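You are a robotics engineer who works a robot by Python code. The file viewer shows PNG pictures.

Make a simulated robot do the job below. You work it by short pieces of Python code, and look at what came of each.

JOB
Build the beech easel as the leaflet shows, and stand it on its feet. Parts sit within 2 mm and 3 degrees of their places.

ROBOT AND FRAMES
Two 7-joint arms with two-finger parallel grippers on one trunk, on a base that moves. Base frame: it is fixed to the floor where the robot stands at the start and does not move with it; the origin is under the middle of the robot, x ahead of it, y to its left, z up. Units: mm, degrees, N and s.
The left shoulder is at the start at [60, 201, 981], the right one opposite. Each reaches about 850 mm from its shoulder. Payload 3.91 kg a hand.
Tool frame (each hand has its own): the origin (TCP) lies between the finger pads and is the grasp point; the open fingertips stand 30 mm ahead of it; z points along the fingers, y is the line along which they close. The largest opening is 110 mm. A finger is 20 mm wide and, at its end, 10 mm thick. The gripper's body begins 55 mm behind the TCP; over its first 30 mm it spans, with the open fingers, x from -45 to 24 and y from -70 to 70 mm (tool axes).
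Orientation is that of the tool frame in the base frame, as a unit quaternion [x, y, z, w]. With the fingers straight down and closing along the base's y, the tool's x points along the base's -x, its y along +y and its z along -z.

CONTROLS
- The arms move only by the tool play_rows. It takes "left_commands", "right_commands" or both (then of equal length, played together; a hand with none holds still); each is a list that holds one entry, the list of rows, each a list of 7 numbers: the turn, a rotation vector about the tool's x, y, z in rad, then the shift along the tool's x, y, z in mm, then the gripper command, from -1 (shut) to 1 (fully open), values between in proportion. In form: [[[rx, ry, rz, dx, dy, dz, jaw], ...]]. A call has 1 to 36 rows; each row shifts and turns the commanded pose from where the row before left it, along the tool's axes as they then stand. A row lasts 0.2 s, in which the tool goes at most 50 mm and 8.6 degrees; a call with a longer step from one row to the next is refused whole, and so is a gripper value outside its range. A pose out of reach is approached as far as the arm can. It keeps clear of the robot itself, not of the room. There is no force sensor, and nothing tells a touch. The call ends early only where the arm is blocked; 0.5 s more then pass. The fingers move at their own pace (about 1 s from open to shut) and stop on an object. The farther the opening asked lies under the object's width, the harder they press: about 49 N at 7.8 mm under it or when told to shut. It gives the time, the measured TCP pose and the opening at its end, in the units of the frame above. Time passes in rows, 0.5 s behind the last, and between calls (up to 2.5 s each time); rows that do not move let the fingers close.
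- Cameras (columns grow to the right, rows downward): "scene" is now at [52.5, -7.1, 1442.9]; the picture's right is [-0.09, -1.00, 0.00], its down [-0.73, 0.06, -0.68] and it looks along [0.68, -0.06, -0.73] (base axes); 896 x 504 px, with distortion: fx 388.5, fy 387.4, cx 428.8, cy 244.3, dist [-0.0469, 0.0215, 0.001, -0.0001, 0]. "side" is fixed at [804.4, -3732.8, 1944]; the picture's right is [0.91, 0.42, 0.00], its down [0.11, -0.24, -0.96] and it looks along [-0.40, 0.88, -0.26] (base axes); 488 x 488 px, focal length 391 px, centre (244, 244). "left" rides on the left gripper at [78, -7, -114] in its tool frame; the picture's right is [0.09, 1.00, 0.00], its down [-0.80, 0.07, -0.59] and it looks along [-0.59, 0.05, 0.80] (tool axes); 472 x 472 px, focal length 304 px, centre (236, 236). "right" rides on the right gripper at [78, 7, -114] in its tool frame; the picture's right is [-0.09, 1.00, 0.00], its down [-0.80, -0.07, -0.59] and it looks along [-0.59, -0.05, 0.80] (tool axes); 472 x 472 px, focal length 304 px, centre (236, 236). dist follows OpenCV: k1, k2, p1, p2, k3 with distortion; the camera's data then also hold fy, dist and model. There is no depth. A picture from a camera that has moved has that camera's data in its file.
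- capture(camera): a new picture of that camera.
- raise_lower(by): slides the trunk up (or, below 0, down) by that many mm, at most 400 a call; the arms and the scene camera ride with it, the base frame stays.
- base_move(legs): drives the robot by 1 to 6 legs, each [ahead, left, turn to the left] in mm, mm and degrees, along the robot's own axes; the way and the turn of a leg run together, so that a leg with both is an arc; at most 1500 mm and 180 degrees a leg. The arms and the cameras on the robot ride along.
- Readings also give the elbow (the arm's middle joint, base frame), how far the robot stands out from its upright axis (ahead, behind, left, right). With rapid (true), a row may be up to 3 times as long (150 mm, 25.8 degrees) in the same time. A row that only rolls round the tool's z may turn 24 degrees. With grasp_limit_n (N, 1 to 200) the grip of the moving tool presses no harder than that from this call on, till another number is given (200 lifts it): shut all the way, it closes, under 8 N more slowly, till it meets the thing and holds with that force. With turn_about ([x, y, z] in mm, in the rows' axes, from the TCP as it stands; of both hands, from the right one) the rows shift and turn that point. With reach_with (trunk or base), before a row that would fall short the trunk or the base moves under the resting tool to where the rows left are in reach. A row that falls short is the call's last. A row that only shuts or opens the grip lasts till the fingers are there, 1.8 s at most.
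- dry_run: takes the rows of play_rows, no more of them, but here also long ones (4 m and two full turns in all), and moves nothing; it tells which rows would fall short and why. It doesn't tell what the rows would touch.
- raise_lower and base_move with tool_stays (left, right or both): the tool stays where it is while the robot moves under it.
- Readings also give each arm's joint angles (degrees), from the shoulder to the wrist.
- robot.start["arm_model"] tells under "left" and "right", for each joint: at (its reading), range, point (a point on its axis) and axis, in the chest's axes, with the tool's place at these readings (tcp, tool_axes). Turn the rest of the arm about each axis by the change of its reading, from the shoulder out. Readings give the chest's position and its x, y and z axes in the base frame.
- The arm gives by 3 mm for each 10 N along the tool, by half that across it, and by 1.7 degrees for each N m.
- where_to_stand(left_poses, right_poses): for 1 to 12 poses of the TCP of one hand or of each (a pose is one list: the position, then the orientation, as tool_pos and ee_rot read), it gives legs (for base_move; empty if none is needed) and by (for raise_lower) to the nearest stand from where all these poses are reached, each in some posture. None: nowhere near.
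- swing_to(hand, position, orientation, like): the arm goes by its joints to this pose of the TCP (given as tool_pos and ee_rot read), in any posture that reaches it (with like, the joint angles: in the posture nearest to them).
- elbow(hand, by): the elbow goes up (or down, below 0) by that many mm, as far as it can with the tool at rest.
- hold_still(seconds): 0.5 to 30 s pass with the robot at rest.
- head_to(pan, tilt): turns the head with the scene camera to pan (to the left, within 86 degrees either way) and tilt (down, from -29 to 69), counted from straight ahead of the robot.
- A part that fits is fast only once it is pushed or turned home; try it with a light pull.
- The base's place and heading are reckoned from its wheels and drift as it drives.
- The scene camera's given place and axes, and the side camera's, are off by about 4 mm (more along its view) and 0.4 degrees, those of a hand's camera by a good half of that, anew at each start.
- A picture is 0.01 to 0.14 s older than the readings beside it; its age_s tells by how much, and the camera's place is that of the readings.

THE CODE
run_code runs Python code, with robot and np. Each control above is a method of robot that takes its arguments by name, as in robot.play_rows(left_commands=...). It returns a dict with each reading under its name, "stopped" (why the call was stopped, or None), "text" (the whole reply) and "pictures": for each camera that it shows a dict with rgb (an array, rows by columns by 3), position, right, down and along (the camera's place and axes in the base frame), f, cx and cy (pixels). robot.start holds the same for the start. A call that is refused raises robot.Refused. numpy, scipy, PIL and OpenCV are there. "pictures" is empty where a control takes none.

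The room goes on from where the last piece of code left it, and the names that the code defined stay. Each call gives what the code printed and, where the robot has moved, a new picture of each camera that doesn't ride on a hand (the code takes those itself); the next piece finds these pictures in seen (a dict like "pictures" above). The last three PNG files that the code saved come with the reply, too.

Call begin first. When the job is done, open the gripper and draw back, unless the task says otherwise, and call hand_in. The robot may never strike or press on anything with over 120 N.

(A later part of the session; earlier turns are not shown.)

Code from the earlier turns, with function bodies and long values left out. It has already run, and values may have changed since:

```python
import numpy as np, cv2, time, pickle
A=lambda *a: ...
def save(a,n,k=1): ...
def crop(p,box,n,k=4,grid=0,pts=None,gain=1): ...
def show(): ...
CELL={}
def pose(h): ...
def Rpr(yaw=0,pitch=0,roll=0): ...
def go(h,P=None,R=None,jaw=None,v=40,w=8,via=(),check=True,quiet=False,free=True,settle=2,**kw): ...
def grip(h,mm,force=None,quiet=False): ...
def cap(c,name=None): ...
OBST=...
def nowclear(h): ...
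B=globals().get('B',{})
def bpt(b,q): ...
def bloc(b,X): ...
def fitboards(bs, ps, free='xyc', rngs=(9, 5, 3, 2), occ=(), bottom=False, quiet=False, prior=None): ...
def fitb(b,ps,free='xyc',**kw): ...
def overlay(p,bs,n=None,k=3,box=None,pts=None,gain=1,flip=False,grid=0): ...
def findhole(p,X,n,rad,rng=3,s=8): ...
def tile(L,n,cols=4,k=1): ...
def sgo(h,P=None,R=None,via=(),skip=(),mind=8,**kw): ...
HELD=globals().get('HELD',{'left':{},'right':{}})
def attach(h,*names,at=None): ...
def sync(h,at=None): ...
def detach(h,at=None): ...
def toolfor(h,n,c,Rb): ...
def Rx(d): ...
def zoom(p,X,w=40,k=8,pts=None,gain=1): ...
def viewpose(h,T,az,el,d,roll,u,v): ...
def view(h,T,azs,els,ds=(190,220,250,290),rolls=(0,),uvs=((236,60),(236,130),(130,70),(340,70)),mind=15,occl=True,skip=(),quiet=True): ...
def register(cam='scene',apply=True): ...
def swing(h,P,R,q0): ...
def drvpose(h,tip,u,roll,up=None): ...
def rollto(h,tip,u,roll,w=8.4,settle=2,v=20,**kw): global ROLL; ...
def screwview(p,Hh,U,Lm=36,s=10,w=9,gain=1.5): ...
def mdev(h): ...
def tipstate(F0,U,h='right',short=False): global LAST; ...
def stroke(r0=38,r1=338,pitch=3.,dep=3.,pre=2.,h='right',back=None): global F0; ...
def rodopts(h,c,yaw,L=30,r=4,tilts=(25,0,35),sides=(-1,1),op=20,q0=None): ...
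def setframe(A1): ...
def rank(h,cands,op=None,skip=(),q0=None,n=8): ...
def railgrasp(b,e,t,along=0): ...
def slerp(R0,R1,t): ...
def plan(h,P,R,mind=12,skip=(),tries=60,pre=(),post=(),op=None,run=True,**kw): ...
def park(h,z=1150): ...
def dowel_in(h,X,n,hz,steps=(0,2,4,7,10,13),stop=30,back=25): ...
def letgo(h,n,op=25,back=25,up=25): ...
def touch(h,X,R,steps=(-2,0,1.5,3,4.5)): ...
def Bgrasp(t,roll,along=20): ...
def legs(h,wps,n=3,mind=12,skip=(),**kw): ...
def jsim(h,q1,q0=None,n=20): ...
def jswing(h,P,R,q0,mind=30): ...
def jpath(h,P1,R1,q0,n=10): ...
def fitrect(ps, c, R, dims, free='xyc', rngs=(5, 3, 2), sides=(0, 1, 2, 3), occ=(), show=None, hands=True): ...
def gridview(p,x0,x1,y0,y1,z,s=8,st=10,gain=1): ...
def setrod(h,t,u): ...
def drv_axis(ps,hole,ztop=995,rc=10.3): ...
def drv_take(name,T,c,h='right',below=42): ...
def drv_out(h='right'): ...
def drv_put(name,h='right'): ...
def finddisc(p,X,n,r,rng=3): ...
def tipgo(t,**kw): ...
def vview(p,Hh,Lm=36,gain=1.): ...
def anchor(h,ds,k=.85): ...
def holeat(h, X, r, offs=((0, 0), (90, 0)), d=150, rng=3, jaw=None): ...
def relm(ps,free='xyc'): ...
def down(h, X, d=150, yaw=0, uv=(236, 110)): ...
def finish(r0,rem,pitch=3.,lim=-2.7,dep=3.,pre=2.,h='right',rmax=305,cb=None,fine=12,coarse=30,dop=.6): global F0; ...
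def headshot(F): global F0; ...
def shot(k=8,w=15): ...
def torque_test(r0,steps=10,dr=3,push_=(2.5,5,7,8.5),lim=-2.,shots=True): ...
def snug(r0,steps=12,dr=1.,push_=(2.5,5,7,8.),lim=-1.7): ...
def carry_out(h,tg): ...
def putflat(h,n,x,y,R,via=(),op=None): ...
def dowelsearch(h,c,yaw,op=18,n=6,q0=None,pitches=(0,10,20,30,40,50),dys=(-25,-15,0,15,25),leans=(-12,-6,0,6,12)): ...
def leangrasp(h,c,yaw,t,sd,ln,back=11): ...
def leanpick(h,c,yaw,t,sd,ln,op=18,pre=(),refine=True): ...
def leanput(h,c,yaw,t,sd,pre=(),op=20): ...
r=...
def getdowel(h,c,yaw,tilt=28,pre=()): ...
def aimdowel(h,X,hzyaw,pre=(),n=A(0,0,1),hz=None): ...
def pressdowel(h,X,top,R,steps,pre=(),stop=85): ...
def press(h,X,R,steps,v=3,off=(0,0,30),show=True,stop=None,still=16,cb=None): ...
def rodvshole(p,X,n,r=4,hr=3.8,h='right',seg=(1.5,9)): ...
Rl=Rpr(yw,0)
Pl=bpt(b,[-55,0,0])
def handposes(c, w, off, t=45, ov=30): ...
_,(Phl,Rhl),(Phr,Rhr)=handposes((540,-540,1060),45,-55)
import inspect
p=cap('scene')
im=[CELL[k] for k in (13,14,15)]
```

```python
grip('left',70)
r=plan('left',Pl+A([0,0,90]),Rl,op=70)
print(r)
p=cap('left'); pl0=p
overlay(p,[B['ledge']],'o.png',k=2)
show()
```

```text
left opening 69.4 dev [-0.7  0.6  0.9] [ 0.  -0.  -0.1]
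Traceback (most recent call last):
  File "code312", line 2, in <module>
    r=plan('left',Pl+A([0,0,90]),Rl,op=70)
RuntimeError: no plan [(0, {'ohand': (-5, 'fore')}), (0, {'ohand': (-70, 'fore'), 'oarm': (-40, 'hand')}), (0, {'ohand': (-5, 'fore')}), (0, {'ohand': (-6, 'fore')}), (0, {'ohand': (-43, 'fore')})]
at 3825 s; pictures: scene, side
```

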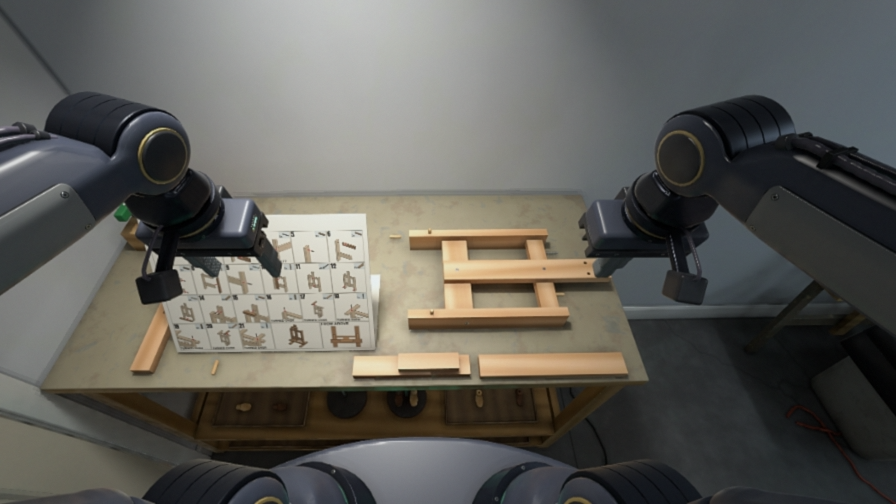

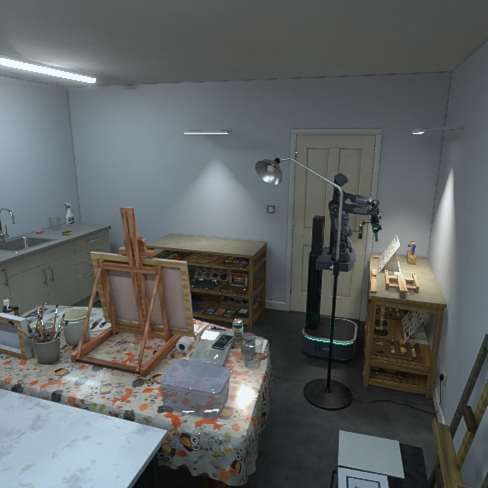

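```python
print(Rl, Rhl, Rhr, Phr, sep='\n')
Pw=A([560,-830,1200]); Rw=Rpr(0,10)
print(legs('right',[(Pw,Rw)]))
```

```text
[[ 0.008  1.     0.   ]
 [ 1.    -0.008  0.   ]
 [ 0.     0.    -1.   ]]
[[-1.     0.     0.   ]
 [ 0.     0.707 -0.707]
 [ 0.    -0.707 -0.707]]
[[-1.     0.     0.   ]
 [ 0.     0.707  0.707]
 [ 0.     0.707 -0.707]]
[ 540.   -555.91 1075.91]
[-3.7, -5.3, -2.4, 104.7, -21.1, 71.6, 4.2] [ 128. -716. 1448.] {}
[1.6, 2.7, -8.5, 92.9, -17.9, 71.3, -8.9] [ 177. -718. 1451.] {}
[8.1, 12.4, -12.1, 77.9, -12.7, 73.8, -20.5] [ 233. -724. 1434.] {}
None
at 3828 s; pictures: scene, side
```

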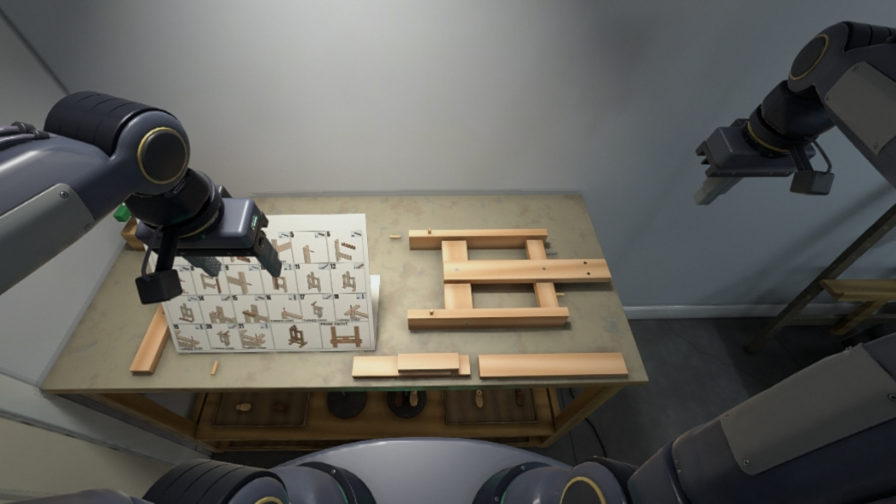

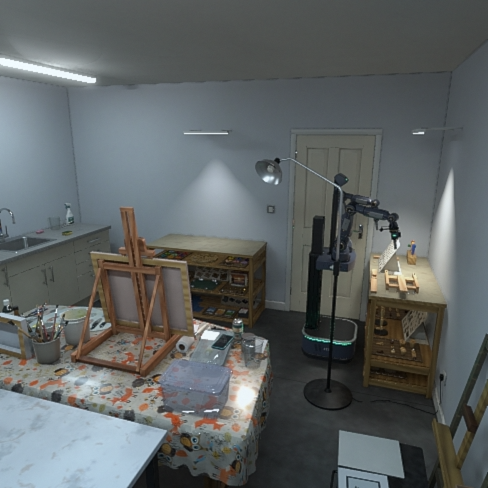

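```python
r=plan('left',Pl+A([0,0,90]),Rl,op=70)
print(r)
p=cap('left'); pl0=p
overlay(p,[B['ledge']],'o.png',k=2)
show()
```

```text
plan left try 0 {}
{'stopped': None, 'text': "time_s: 3831.4\nleft_tool_pos: [527.1, -530.6, 921.7]\nleft_ee_rot: [0.648, 0.762, 0.003, -0.001]\nleft_opening: 69.4\nleft_joint angles: [-38.7, 70.9, 22.8, 81.4, -43.4, 55.8, -6.4]\nleft_elbow: [456.1, -282.8, 1305.0]\nright_tool_pos: [679.6, -730.9, 1200.7]\nright_ee_rot: [-0.086, 0.993, 0.008, 0.086]\nright_opening: 0.1\nright_joint angles: [8.1, 12.2, -12.0, 78.2, -12.8, 73.8, -20.8]\nright_elbow: [336.7, -681.3, 1438.7]\nleft joints allow a turn about the tool's z of: [180.0, -240.0]\ntrunk travel left (down, up): [-577.0, 13.0]\nrobot x, y, heading: [157.5, -380.3, 8.7]\nstands out: [497.0, 287.0, 297.0, 481.0]\nchest position: [160.3, -382.4, 1131.9]\nchest axes: [[0.989, 0.1479, -0.0018], [-0.1479, 0.989, 0.0015], [0.002, -0.0012, 1.0]]\nhead pan, tilt: [0.1, 51.9]", 'time_s': 3831.4, 'left_tool_pos': [527.1, -530.6, 921.7], 'left_ee_rot': [0.648, 0.762, 0.003, -0.001], 'left_opening': 69.4, 'left_joint angles': [-38.7, 70.9, 22.8, 81.4, -43.4, 55.8, -6.4], 'left_elbow': [456.1, -282.8, 1305.0], 'right_tool_pos': [679.6, -730.9, 1200.7], 'right_ee_rot': [-0.086, 0.993, 0.008, 0.086], 'right_opening': 0.1, 'right_joint angles': [8.1, 12.2, -12.0, 78.2, -12.8, 73.8, -20.8], 'right_elbow': [336.7, -681.3, 1438.7], "left joints allow a turn about the tool's z of": [180.0, -240.0], 'trunk travel left (down, up)': [-577.0, 13.0], 'robot x, y, heading': [157.5, -380.3, 8.7], 'stands out': [497.0, 287.0, 297.0, 481.0], 'chest position': [160.3, -382.4, 1131.9], 'chest axes': [[0.989, 0.1479, -0.0018], [-0.1479, 0.989, 0.0015], [0.002, -0.0012, 1.0]], 'head pan, tilt': [0.1, 51.9], 'pictures':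 {}}
left [ 446.204 -607.7    921.7  ] z [ 0.003  0.005 -1.   ] x [0.009 1.    0.005] open 69.4 q [-38.7, 70.9, 22.8, 81.4, -43.4, 55.8, -6.4]
right [ 562.436 -831.008 1200.7  ] z [ 0.172  0.001 -0.985] x [-0.985 -0.002 -0.172] open 0.1 q [8.1, 12.2, -12.0, 78.2, -12.8, 73.8, -20.8]
at 3831 s; pictures: scene, side, o.png
```

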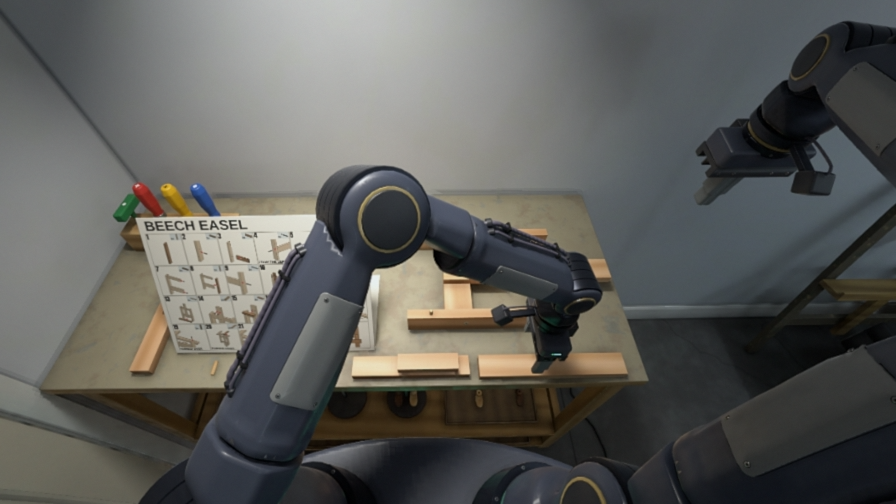

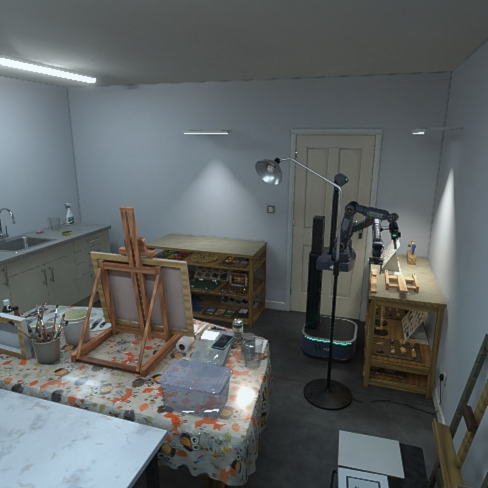

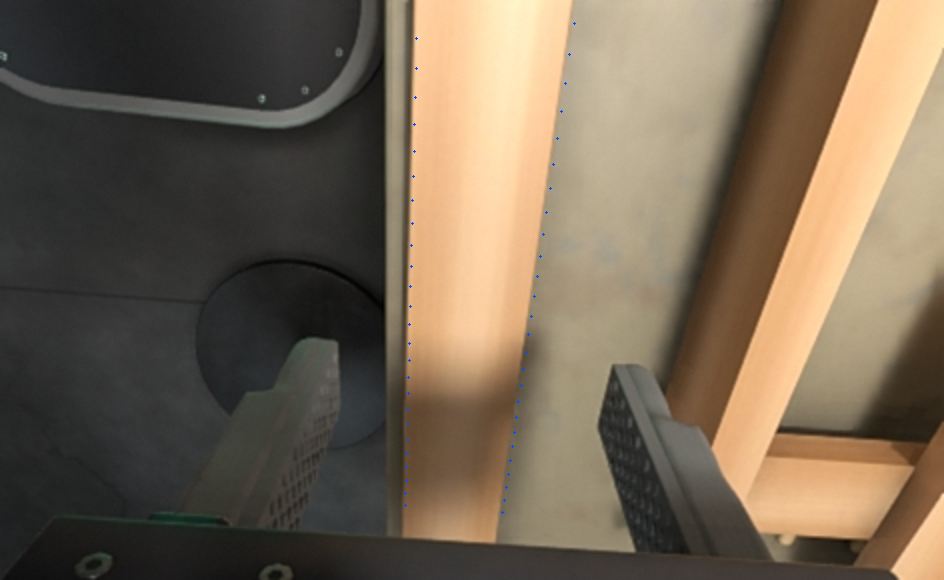

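```python
Pl=Pl+A([-0.8,0,0])
go('left',Pl+A([0,0,25]),Rl,v=40,quiet=True)
go('left',Pl,Rl,v=10)
grip('left',0,force=200)
B['ledge']['c'][0]-=0.8
attach('left','ledge')
go('left',Pl+A([0,0,20]),Rl,v=8,quiet=True)
go('left',Pl+A([0,0,150]),Rl,v=30)
sync('left')
p=cap('left'); overlay(p,[B['ledge']],'o.png',k=2)
show()
```

```text
left at [ 447.5 -608.9  833.6] err [ 1.2 -0.1  0.8] rot [-0.2  0.  -0.1] open 69.4 elb [ 430. -378. 1251.] 
left opening 44.6 dev [ 0.5 -0.4  1. ] [ 0.1  0.2 -0.1]
left at [ 446.9 -610.   982.4] err [ 0.6 -1.1 -0.4] rot [0.1 0.2 0.3] open 44.6 elb [ 409. -338. 1335.] 
left [ 446.931 -609.957  982.4  ] z [-0.004  0.002 -1.   ] x [0.002 1.    0.002] open 44.6 q [-39.1, 64.9, 25.7, 80.5, -39.8, 62.4, -8.0]
right [ 562.616 -831.141 1200.6  ] z [ 0.172  0.001 -0.985] x [-0.985 -0.002 -0.172] open 0.1 q [8.1, 12.2, -12.0, 78.3, -12.8, 73.7, -20.8]
at 3838 s; pictures: scene, side, o.png
```

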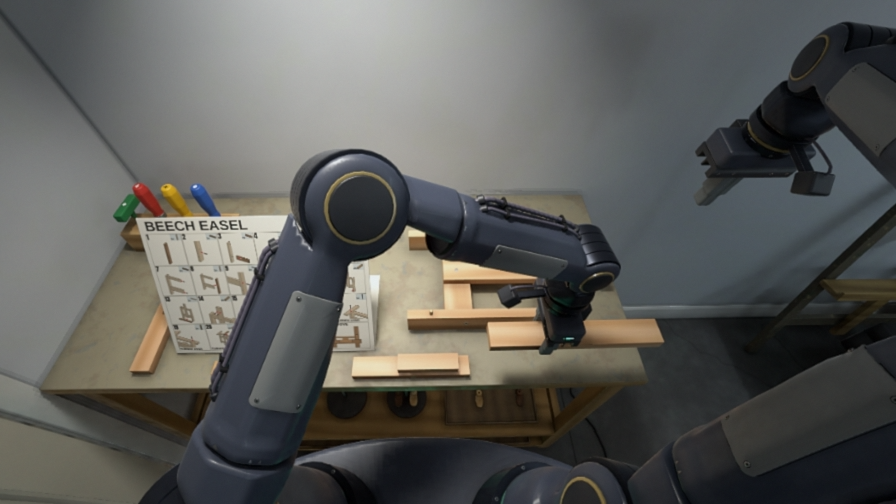

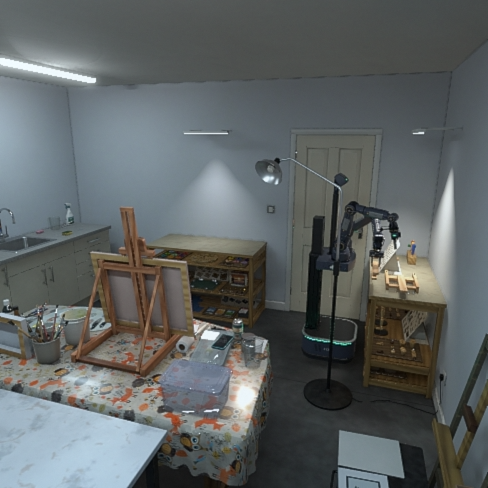

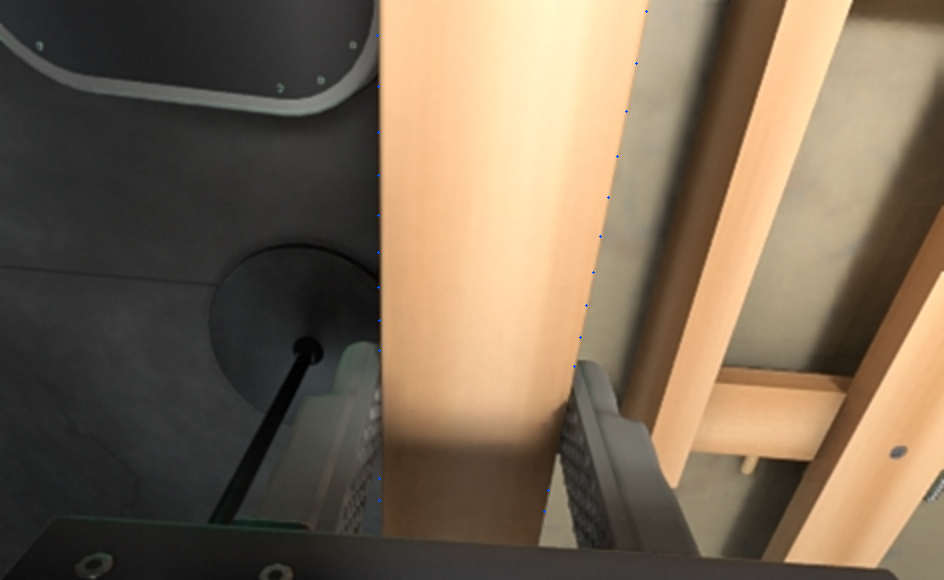

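```python
r=plan('left',Phl,Rhl,pre=[(A([450,-600,1060]),Rl)],v=30,w=6)
sync('left')
print(B['ledge'])
ps=cap('scene'); overlay(ps,[B['ledge']],'o.png',k=3,box=(380,150,760,420))
show()
```

```text
plan left try 0 {}
{'c': array([ 540.206, -540.307, 1060.079]), 'R': array([[ 1.   , -0.   ,  0.001],
       [-0.   ,  0.708,  0.707],
       [-0.001, -0.707,  0.708]]), 'd': array([300.,  45.,  18.])}
left [ 486.408 -522.291 1077.6  ] z [-0.002 -0.706 -0.708] x [-1.     0.002  0.   ] open 44.6 q [-5.4, 38.9, 33.9, 110.5, 1.0, 21.7, 30.5]
right [ 562.585 -830.73  1200.7  ] z [ 0.172  0.001 -0.985] x [-0.985 -0.002 -0.172] open 0.1 q [8.2, 12.2, -12.0, 78.3, -12.8, 73.6, -20.9]
at 3842 s; pictures: scene, side, o.png
```

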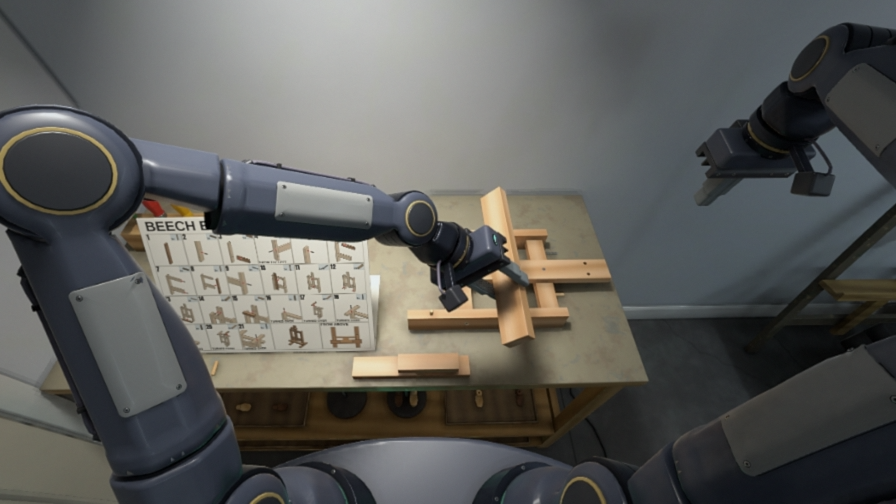

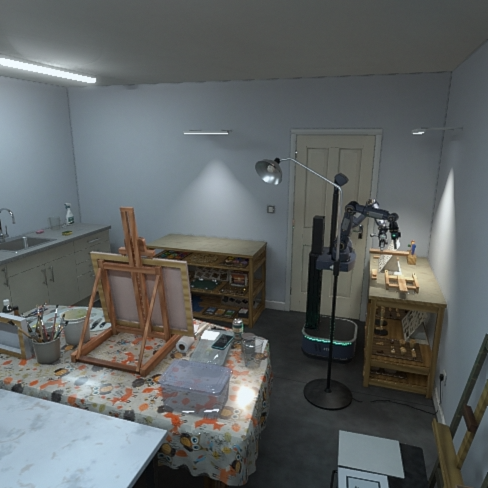

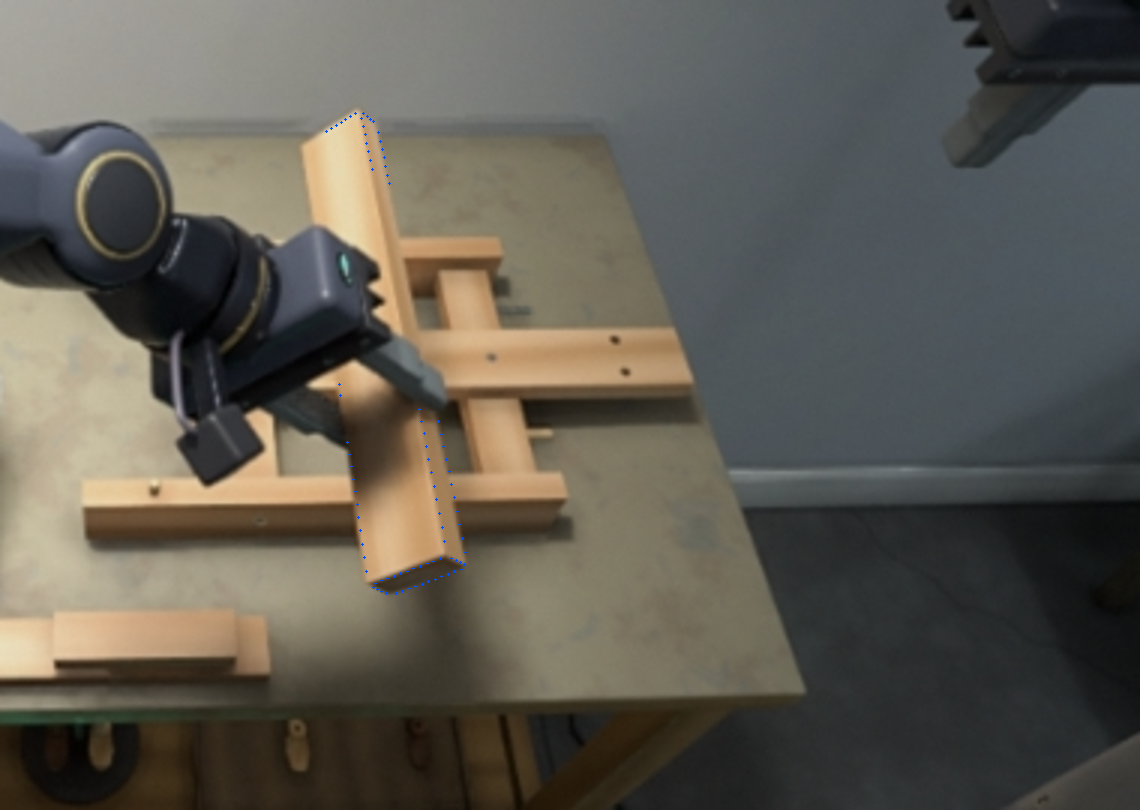

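```python
grip('right',42)
zr=Rhr[:,2]
Phr2=B['ledge']['c']-zr*25.5+A([3,0,0])
r=plan('right',Phr2-zr*60,Rhr,op=42)
p=cap('right'); overlay(p,[B['ledge']],'o.png',k=2)
show()
```

```text
right opening 42.0 dev [1.3 2.  0. ] [-0.3  0.   0.4]
plan right try 0 {}
right at [ 543.3 -599.6 1119. ] err [ 0.1  1.2 -1.5] rot [-0.4 -0.3  0. ] open 42.0 elb [ 271. -732. 1426.] DEVIATES
left [ 486.129 -522.142 1077.5  ] z [-0.003 -0.705 -0.709] x [-1.     0.003  0.002] open 44.6 q [-5.4, 38.9, 33.9, 110.6, 1.0, 21.7, 30.5]
right [ 543.296 -599.587 1119.   ] z [ 0.004  0.702 -0.713] x [-1.    -0.    -0.005] open 42.0 q [10.4, 19.5, -2.0, 98.5, 26.1, 70.5, -24.4]
at 3847 s; pictures: scene, side, o.png
```

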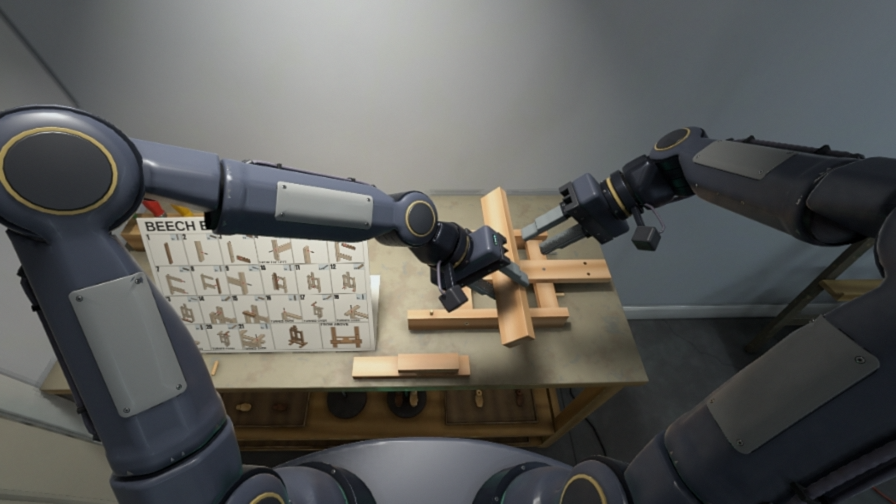

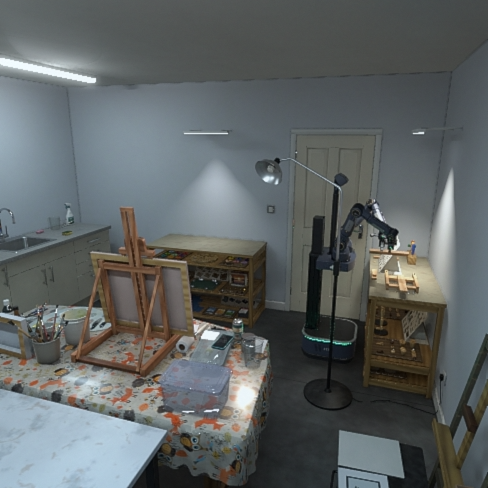

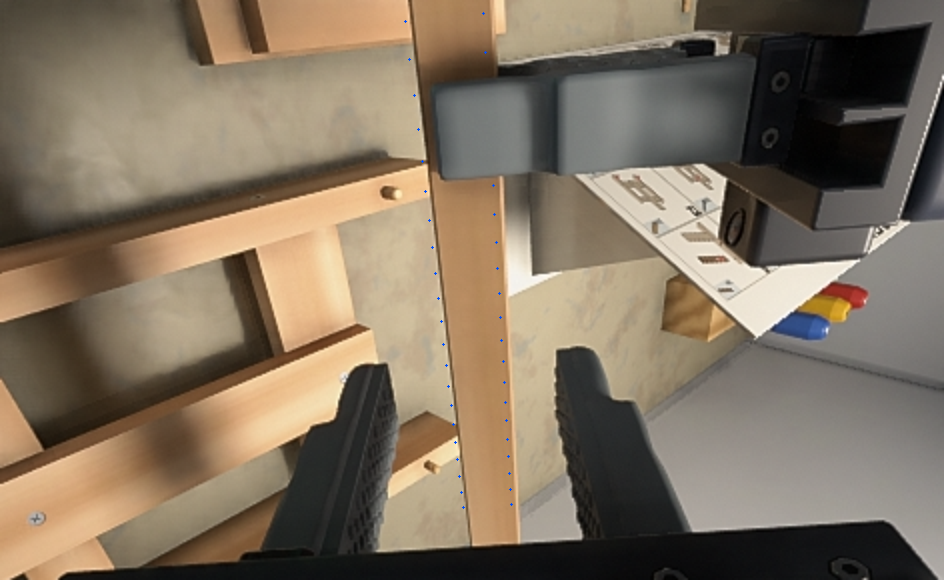

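```python
yr=Rhr[:,1]
Phr2=Phr2+yr*1.3
go('right',Phr2-zr*30,Rhr,v=20,quiet=True)
go('right',Phr2,Rhr,v=10)
p=cap('right'); save(p['rgb'],'o.png',2)
print(nowclear())
```

```text
right at [ 542.2 -556.3 1078.7] err [-1.   1.1 -0.3] rot [-0.2 -0.3  0.2] open 42.0 elb [ 294. -726. 1418.] 
Traceback (most recent call last):
  File "code318", line 6, in <module>
    print(nowclear())
          ~~~~~~~~^^
TypeError: nowclear() missing 1 required positional argument: 'h'
at 3849 s; pictures: scene, side, o.png
```

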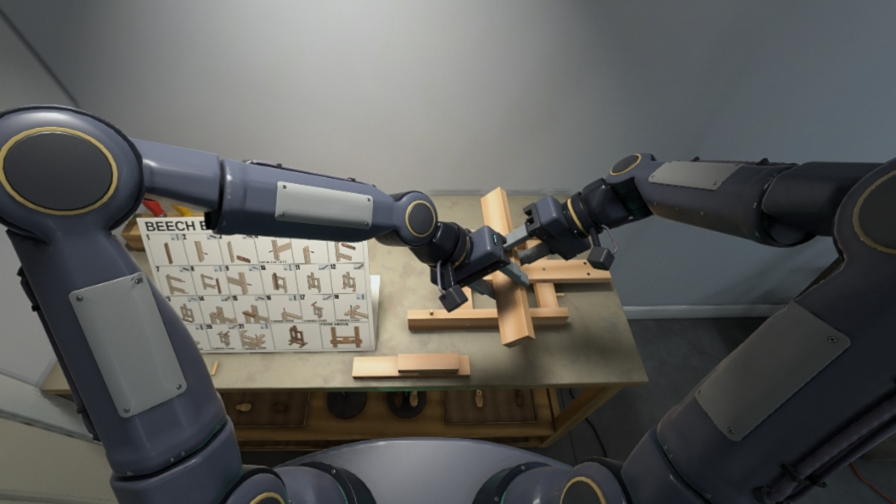

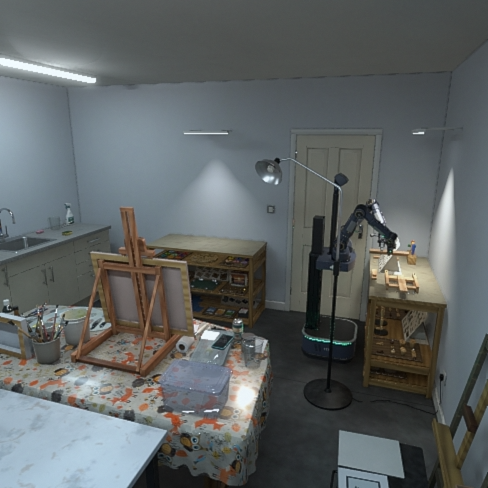

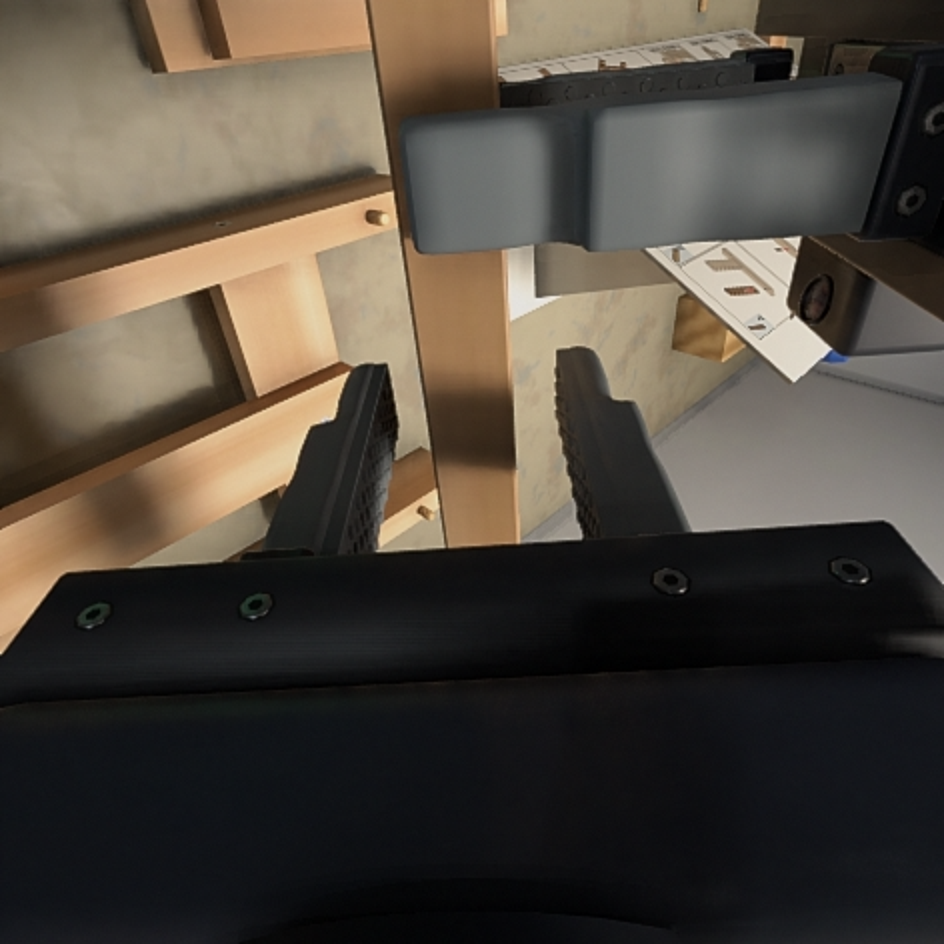

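```python
grip('right',0,force=200)
sync('left'); detach('left')
B['ledge']['c']=B['ledge']['c']+yr*1.3
attach('right','ledge')
grip('left',62)
zl=Rhl[:,2]
go('left',Phl-zl*70,Rhl,v=20)
p=cap('right'); sync('right'); overlay(p,[B['ledge']],'o.png',k=2)
p=cap('left'); overlay(p,[B['ledge']],'o2.png',k=2)
show()
```

```text
right opening 19.6 dev [-0.3  0.5 -0.3] [-0.1 -0.1  0.2]
left opening 61.6 dev [-1.1 -1.2  0.7] [-0.   0.1 -0.1]
left at [ 484.9 -473.8 1128.1] err [-0.1 -0.3  1.6] rot [-0.   0.1 -0.2] open 61.6 elb [ 335.  -87. 1409.] 
left [ 484.923 -473.834 1128.1  ] z [-0.004 -0.708 -0.707] x [-1.     0.003  0.002] open 61.6 q [4.3, 28.7, 40.3, 111.8, 5.5, 32.0, 26.8]
right [ 542.607 -555.934 1079.3  ] z [-0.001  0.704 -0.711] x [-1.    -0.004 -0.002] open 19.6 q [8.0, 23.9, -0.2, 104.0, 28.3, 60.1, -25.6]
at 3854 s; pictures: scene, side, o.png, o2.png
```

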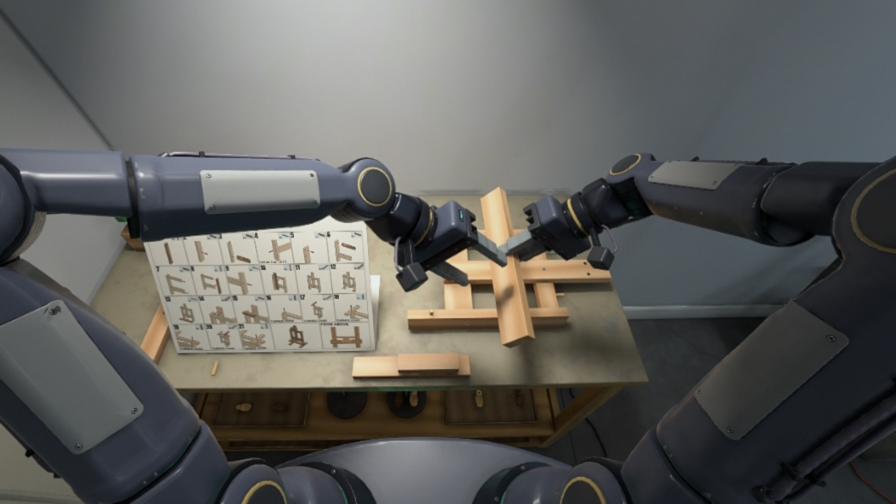

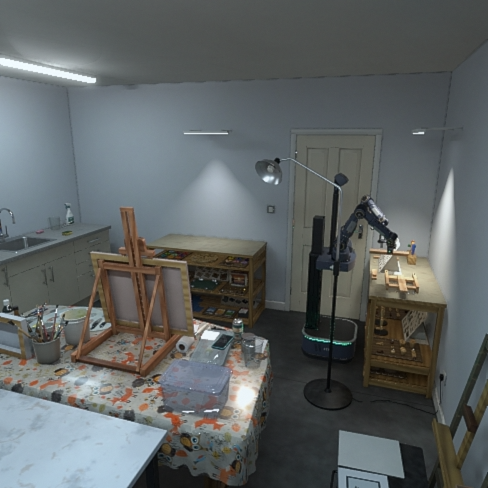

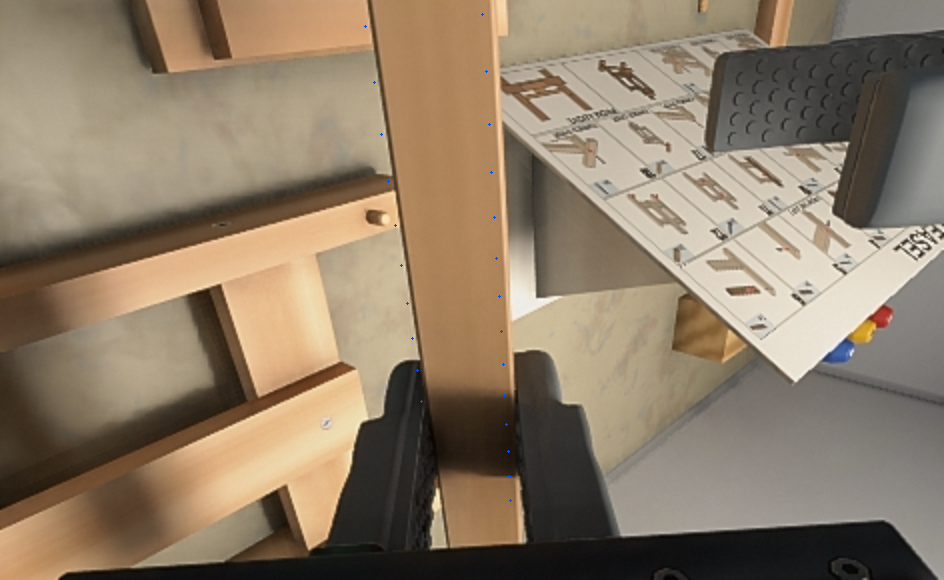

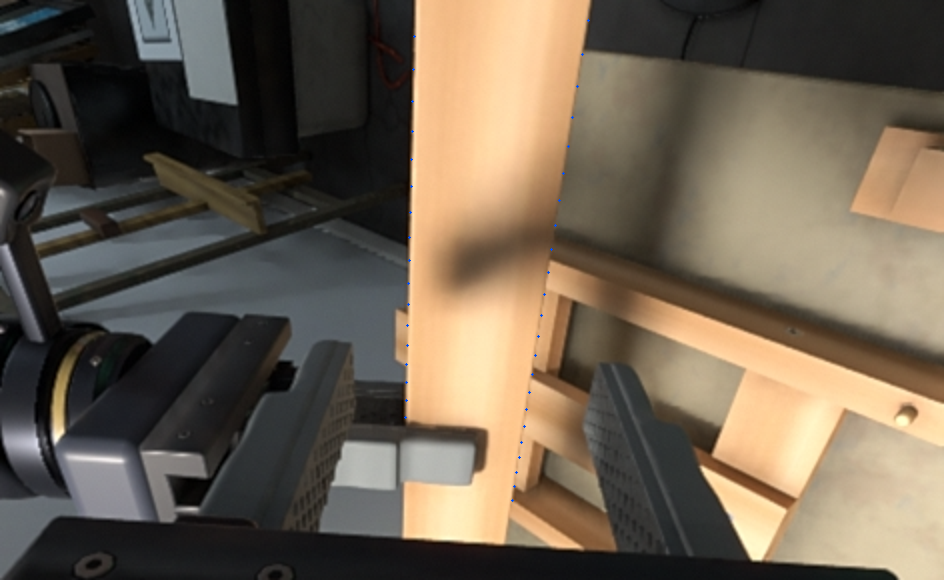

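```python
print(HELD['right'])
B['ledge']['d'][2]=20
P,R=pose('right') if len(pose('right'))==2 else pose('right')[:2]
print(R.T@(B['ledge']['c']-P), R.T@B['ledge']['R'])
B['ledge']['c']=B['ledge']['c']-R[:,1]*((B['ledge']['c']-P)@R[:,1])
Rb=R@A([[-1,0,0],[0,0,1],[0,1,0]]).astype(float)
B['ledge']['R']=Rb
detach('right'); attach('right','ledge')
print(HELD['right'])
Rs=Rx(35)@Rhr
Ps=A([545,-640,1080])
print(Rs)
print(rank('right',[('a',Ps,Rs),('b',Ps,Rx(45)@Rhr)],op=20))
```

```text
{'ledge': {'c': array([ 2.781, -0.056, 25.266]), 'R': array([[-1.   ,  0.   , -0.002],
       [-0.002,  0.001,  1.   ],
       [ 0.   ,  1.   , -0.001]]), 'd': array([300.,  45.,  18.])}}
[ 2.385 -1.111 24.649] [[-1.    -0.    -0.005]
 [-0.005  0.005  1.   ]
 [-0.     1.    -0.005]]
{'ledge': {'c': array([ 2.781, -0.056, 25.266]), 'R': array([[-1.   ,  0.   , -0.002],
       [-0.002,  0.001,  1.   ],
       [ 0.   ,  1.   , -0.001]]), 'd': array([300.,  45.,  18.])}}
[[-1.     0.     0.   ]
 [ 0.     0.174  0.985]
 [ 0.     0.985 -0.174]]
right a 0.0 {'ohand': (86, 'held'), 'B': (165, 'hand'), 'mast': (170, 'hand')} [31, 38, 2, 92, 47, 91, -49] [340, -798, 1346]
right b 0.0 {'ohand': (82, 'held'), 'B': (155, 'hand'), 'mast': (159, 'hand')} [34, 43, 3, 91, 51, 96, -51] [351, -811, 1322]
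None
at 3854 s; pictures: none, as the robot has not moved
```

```python
HELD['right']['ledge']['d']=A([300.,45,20]); HELD['right']['ledge']['c'][1]=0
HELD['right']['ledge']['R']=A([[-1,0,0],[0,0,1],[0,1,0]]).astype(float)
sync('right'); print(B['ledge'])
sgo('right',Ps,Rs,v=30,w=6)
sync('right')
Hc=bpt(B['ledge'],[0,22.5,0]) 
print(Hc)
r=view('left',Hc,azs=(70,80,90,100,110),els=(0,10,20,30),ds=(260,290),uvs=((236,130),(236,100)),rolls=(0,90,-90),quiet=False)
print(type(r))
```

```text
{'c': array([ 540.206, -539.348, 1061.038]), 'R': array([[ 1.   ,  0.   , -0.001],
       [ 0.001,  0.707,  0.708],
       [ 0.001, -0.708,  0.707]]), 'd': array([300.,  45.,  20.])}
right at [ 543.4 -638.4 1081.2] err [-1.6  1.6  1.2] rot [-0.1  0.2  0.1] open 19.6 elb [ 333. -798. 1346.] 
[ 541.826 -592.631 1071.936]
Traceback (most recent call last):
  File "code321", line 8, in <module>
    r=view('left',Hc,azs=(70,80,90,100,110),els=(0,10,20,30),ds=(260,290),uvs=((236,130),(236,100)),rolls=(0,90,-90),quiet=False)
RuntimeError: no view
at 3855 s; pictures: scene, side
```

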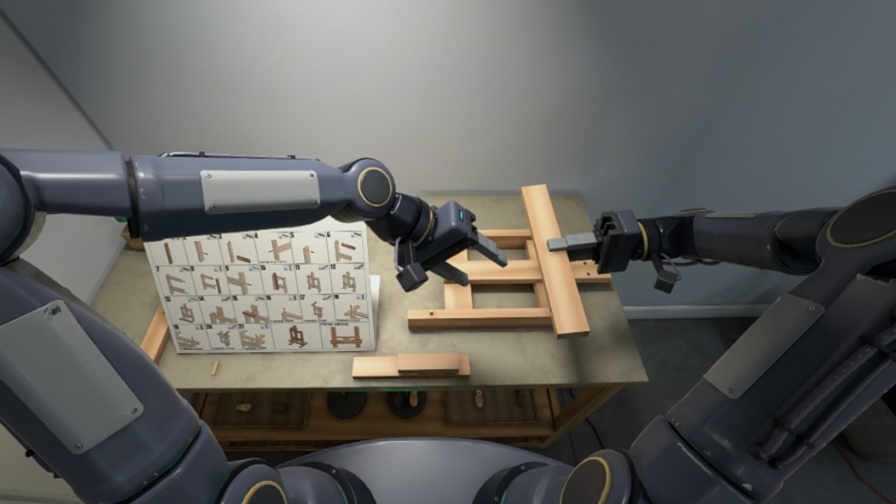

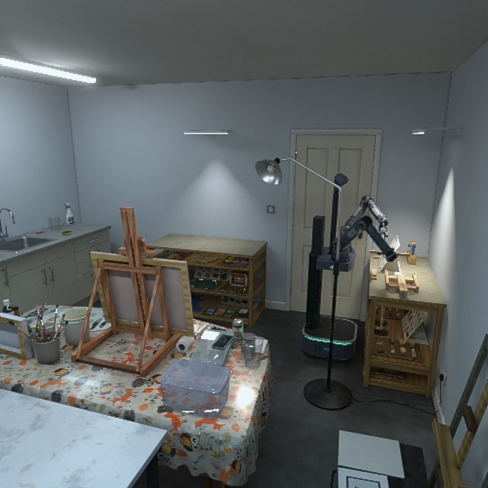

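```python
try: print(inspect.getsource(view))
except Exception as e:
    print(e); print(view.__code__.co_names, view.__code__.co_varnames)
import dis
names=[k for k,v in globals().items() if callable(v) and getattr(v,'__module__',None)==view.__module__]
print(names)
```

```text
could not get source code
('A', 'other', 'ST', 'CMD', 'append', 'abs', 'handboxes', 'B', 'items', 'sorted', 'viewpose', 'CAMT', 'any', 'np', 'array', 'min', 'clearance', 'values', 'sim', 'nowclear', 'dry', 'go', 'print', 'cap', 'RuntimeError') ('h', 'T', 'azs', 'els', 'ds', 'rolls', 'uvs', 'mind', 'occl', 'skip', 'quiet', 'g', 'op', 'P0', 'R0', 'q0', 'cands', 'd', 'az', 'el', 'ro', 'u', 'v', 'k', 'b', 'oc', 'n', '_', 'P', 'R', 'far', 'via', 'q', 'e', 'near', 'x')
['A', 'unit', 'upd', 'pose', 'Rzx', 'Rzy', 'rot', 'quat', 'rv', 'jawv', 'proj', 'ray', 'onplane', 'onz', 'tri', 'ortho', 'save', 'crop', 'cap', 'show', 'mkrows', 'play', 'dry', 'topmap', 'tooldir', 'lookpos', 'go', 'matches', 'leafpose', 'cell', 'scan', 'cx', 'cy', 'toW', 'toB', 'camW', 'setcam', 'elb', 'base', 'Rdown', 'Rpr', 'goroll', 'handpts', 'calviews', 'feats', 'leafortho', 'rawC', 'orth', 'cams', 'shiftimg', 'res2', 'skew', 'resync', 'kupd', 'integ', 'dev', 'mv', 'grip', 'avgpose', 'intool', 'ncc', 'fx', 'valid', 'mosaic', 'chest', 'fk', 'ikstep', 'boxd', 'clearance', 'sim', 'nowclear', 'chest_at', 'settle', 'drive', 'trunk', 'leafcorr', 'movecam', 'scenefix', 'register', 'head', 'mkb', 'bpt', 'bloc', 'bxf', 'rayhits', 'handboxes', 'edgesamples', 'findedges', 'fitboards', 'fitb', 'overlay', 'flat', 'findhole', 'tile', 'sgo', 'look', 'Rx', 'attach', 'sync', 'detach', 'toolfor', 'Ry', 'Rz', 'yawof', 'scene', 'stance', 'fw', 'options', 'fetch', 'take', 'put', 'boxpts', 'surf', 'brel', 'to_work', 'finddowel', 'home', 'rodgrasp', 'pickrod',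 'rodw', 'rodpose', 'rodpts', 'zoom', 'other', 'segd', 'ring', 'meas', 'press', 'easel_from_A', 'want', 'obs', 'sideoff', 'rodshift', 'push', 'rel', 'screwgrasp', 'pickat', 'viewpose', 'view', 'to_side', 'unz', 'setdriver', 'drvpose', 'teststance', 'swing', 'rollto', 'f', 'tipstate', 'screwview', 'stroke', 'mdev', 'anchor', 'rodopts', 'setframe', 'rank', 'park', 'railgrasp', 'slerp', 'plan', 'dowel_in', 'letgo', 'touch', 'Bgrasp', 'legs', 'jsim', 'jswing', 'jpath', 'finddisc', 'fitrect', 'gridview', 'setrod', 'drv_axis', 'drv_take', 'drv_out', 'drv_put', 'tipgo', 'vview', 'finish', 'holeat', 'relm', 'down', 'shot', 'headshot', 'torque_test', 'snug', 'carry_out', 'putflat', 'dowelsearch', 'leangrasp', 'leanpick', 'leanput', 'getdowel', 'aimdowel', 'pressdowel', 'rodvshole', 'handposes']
at 3855 s; pictures: none, as the robot has not moved
```

```python
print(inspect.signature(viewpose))
for az in (90,-90):
    P,R=viewpose('left',Hc,az,10,260,0,(236,130)) if len(inspect.signature(viewpose).parameters)==7 else viewpose('left',Hc,az,10,260,0,236,130)
    print(az,P,R[:,2],R[:,0], P+R@A([78,-7,-114]))
print(OBST.keys() if hasattr(OBST,'keys') else OBST)
```

```text
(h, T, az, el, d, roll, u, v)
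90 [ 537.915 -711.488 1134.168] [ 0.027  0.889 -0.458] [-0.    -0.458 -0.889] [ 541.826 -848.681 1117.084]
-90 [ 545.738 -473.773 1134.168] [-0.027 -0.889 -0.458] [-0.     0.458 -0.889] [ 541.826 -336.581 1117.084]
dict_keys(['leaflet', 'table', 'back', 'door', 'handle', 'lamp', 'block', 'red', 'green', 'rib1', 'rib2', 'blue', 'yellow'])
at 3855 s; pictures: none, as the robot has not moved
```

```python
p=view('left',Hc,azs=(-90,-80,-70,-100,-60),els=(10,20,30),ds=(240,270),uvs=((236,130),(236,100),(236,180)),rolls=(0,90,-90,45,-45),quiet=False)
print(type(p))
overlay(p,[B['ledge']],'o.png',k=2)
show()
```

```text
view left d 240 az -90 el 10 roll 0 (236, 100) {}
<class 'dict'>
left [ 546.36  -491.231 1142.9  ] z [-0.017 -0.924 -0.382] x [ 0.003  0.382 -0.924] open 61.6 q [29.1, 60.3, 72.6, 104.6, -24.5, 28.6, -52.1]
right [ 543.456 -638.074 1081.1  ] z [-0.004  0.984 -0.179] x [-1.    -0.004  0.003] open 19.6 q [32.6, 37.7, 3.5, 92.9, 45.8, 89.8, -47.9]
at 3858 s; pictures: scene, side, o.png
```

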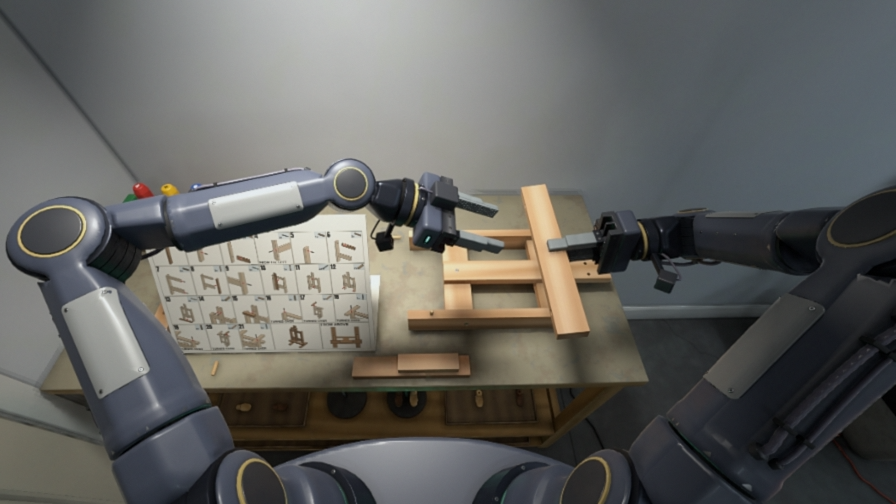

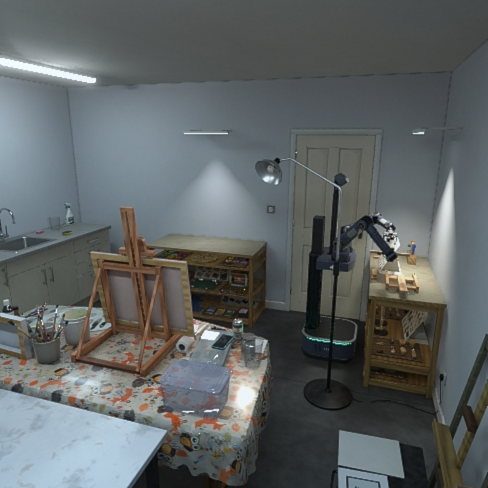

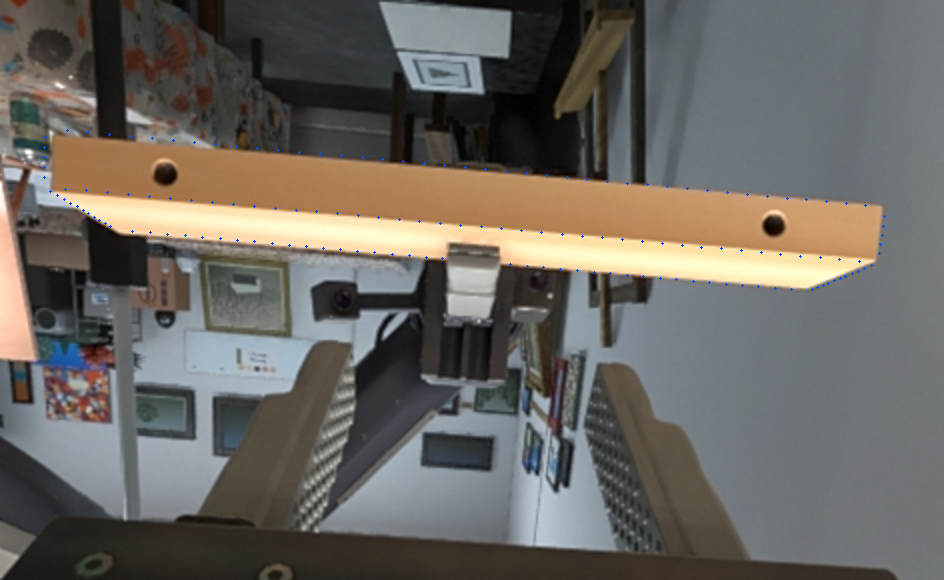

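```python
pe=p
b0=dict(B['ledge']); b0={k:np.array(v) for k,v in b0.items()}
res=fitb(b0,[pe],free='xyzabc')
print(res)
```

```text
fit xyzabc [ 0.88 -2.59 -0.04 -0.31  0.48 -0.21] n 154 inl 0.99 c [ 542.7 -617.4 1075.8] d [300.  45.  20.] ax [ 1.    -0.003 -0.009]
{'c': array([ 542.724, -617.38 , 1075.809]), 'R': array([[ 1.   ,  0.001,  0.01 ],
       [-0.003,  0.984,  0.179],
       [-0.009, -0.179,  0.984]]), 'd': array([300.,  45.,  20.])}
at 3858 s; pictures: none, as the robot has not moved
```

```python
bl=res
hs=[]
for s in (-110,110):
    X=bpt(bl,[s,22.5,0])
    r=findhole(pe,X,bl['R'][:,1],4)
    print(r)
    Xh=r[0] if isinstance(r,tuple) else r
    print(bloc(bl,Xh)); hs.append(Xh)
z1=zoom(pe,hs[0],w=30,k=10,pts=[hs[0]]+[bpt(bl,[x,22.5,z]) for x in range(-150,-90,5) for z in (-10,10)])
z2=zoom(pe,hs[1],w=30,k=10,pts=[hs[1]]+[bpt(bl,[x,22.5,z]) for x in range(90,151,5) for z in (-10,10)])
save(np.hstack([z1,z2]),'z.png')
```

```text
(array([ 432.262, -594.806, 1073.285]), np.float64(3.6), np.float64(0.3622422191610181), array([[[174, 150, 137],
        [175, 150, 137],
        [175, 149, 137],
        ...,
        [166, 150, 135],
        [167, 152, 136],
        [168, 153, 138]],

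       [[173, 146, 131],
        [173, 146, 132],
        [173, 145, 130],
        ...,
        [164, 146, 128],
        [166, 148, 131],
        [167, 150, 132]],

       [[170, 141, 124],
        [171, 142, 125],
        [170, 140, 123],
        ...,
        [163, 141, 121],
        [165, 144, 124],
        [166, 145, 124]],

       ...,

       [[192, 143,  98],
        [191, 142,  97],
        [192, 143,  98],
        ...,
        [197, 150, 104],
        [197, 151, 105],
        [197, 150, 104]],

       [[201, 151, 106],
        [201, 152, 106],
        [200, 151, 105],
        ...,
        [209, 164, 118],
        [208, 163, 117],
        [209, 164, 118]],

       [[212, 162, 116],
        [212, 163, 116],
        [210, 162, 115],
        ...,
        [221, 178, 131],
        [220, 176, 130],
        [220, 177, 131]]], shape=(160, 160, 3), dtype=uint8))
[-110.505   22.5      0.495]
(array([ 652.877, -595.481, 1071.378]), np.float64(3.4), np.float64(0.4029051293498333), array([[[139, 124, 113],
        [140, 124, 113],
        [139, 124, 113],
        ...,
        [146, 126, 110],
        [145, 125, 110],
        [145, 125, 110]],

       [[147, 129, 115],
        [148, 129, 115],
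        [147, 129, 115],
        ...,
        [153, 130, 112],
        [154, 131, 112],
        [152, 130, 112]],

       [[156, 134, 118],
        [155, 134, 117],
        [156, 134, 117],
        ...,
        [164, 136, 114],
        [163, 136, 114],
        [163, 136, 114]],

       ...,

       [[213, 161, 110],
        [213, 162, 111],
        [212, 161, 109],
        ...,
        [217, 169, 117],
        [218, 170, 117],
        [216, 168, 116]],

       [[221, 170, 118],
        [220, 169, 118],
        [220, 170, 118],
        ...,
        [226, 181, 128],
        [225, 180, 126],
        [225, 181, 127]],

       [[228, 179, 126],
        [229, 179, 127],
        [227, 178, 125],
        ...,
        [233, 190, 136],
        [233, 191, 137],
        [232, 190, 136]]], shape=(160, 160, 3), dtype=uint8))
[110.119  22.5     0.626]
at 3858 s; pictures: z.png
```

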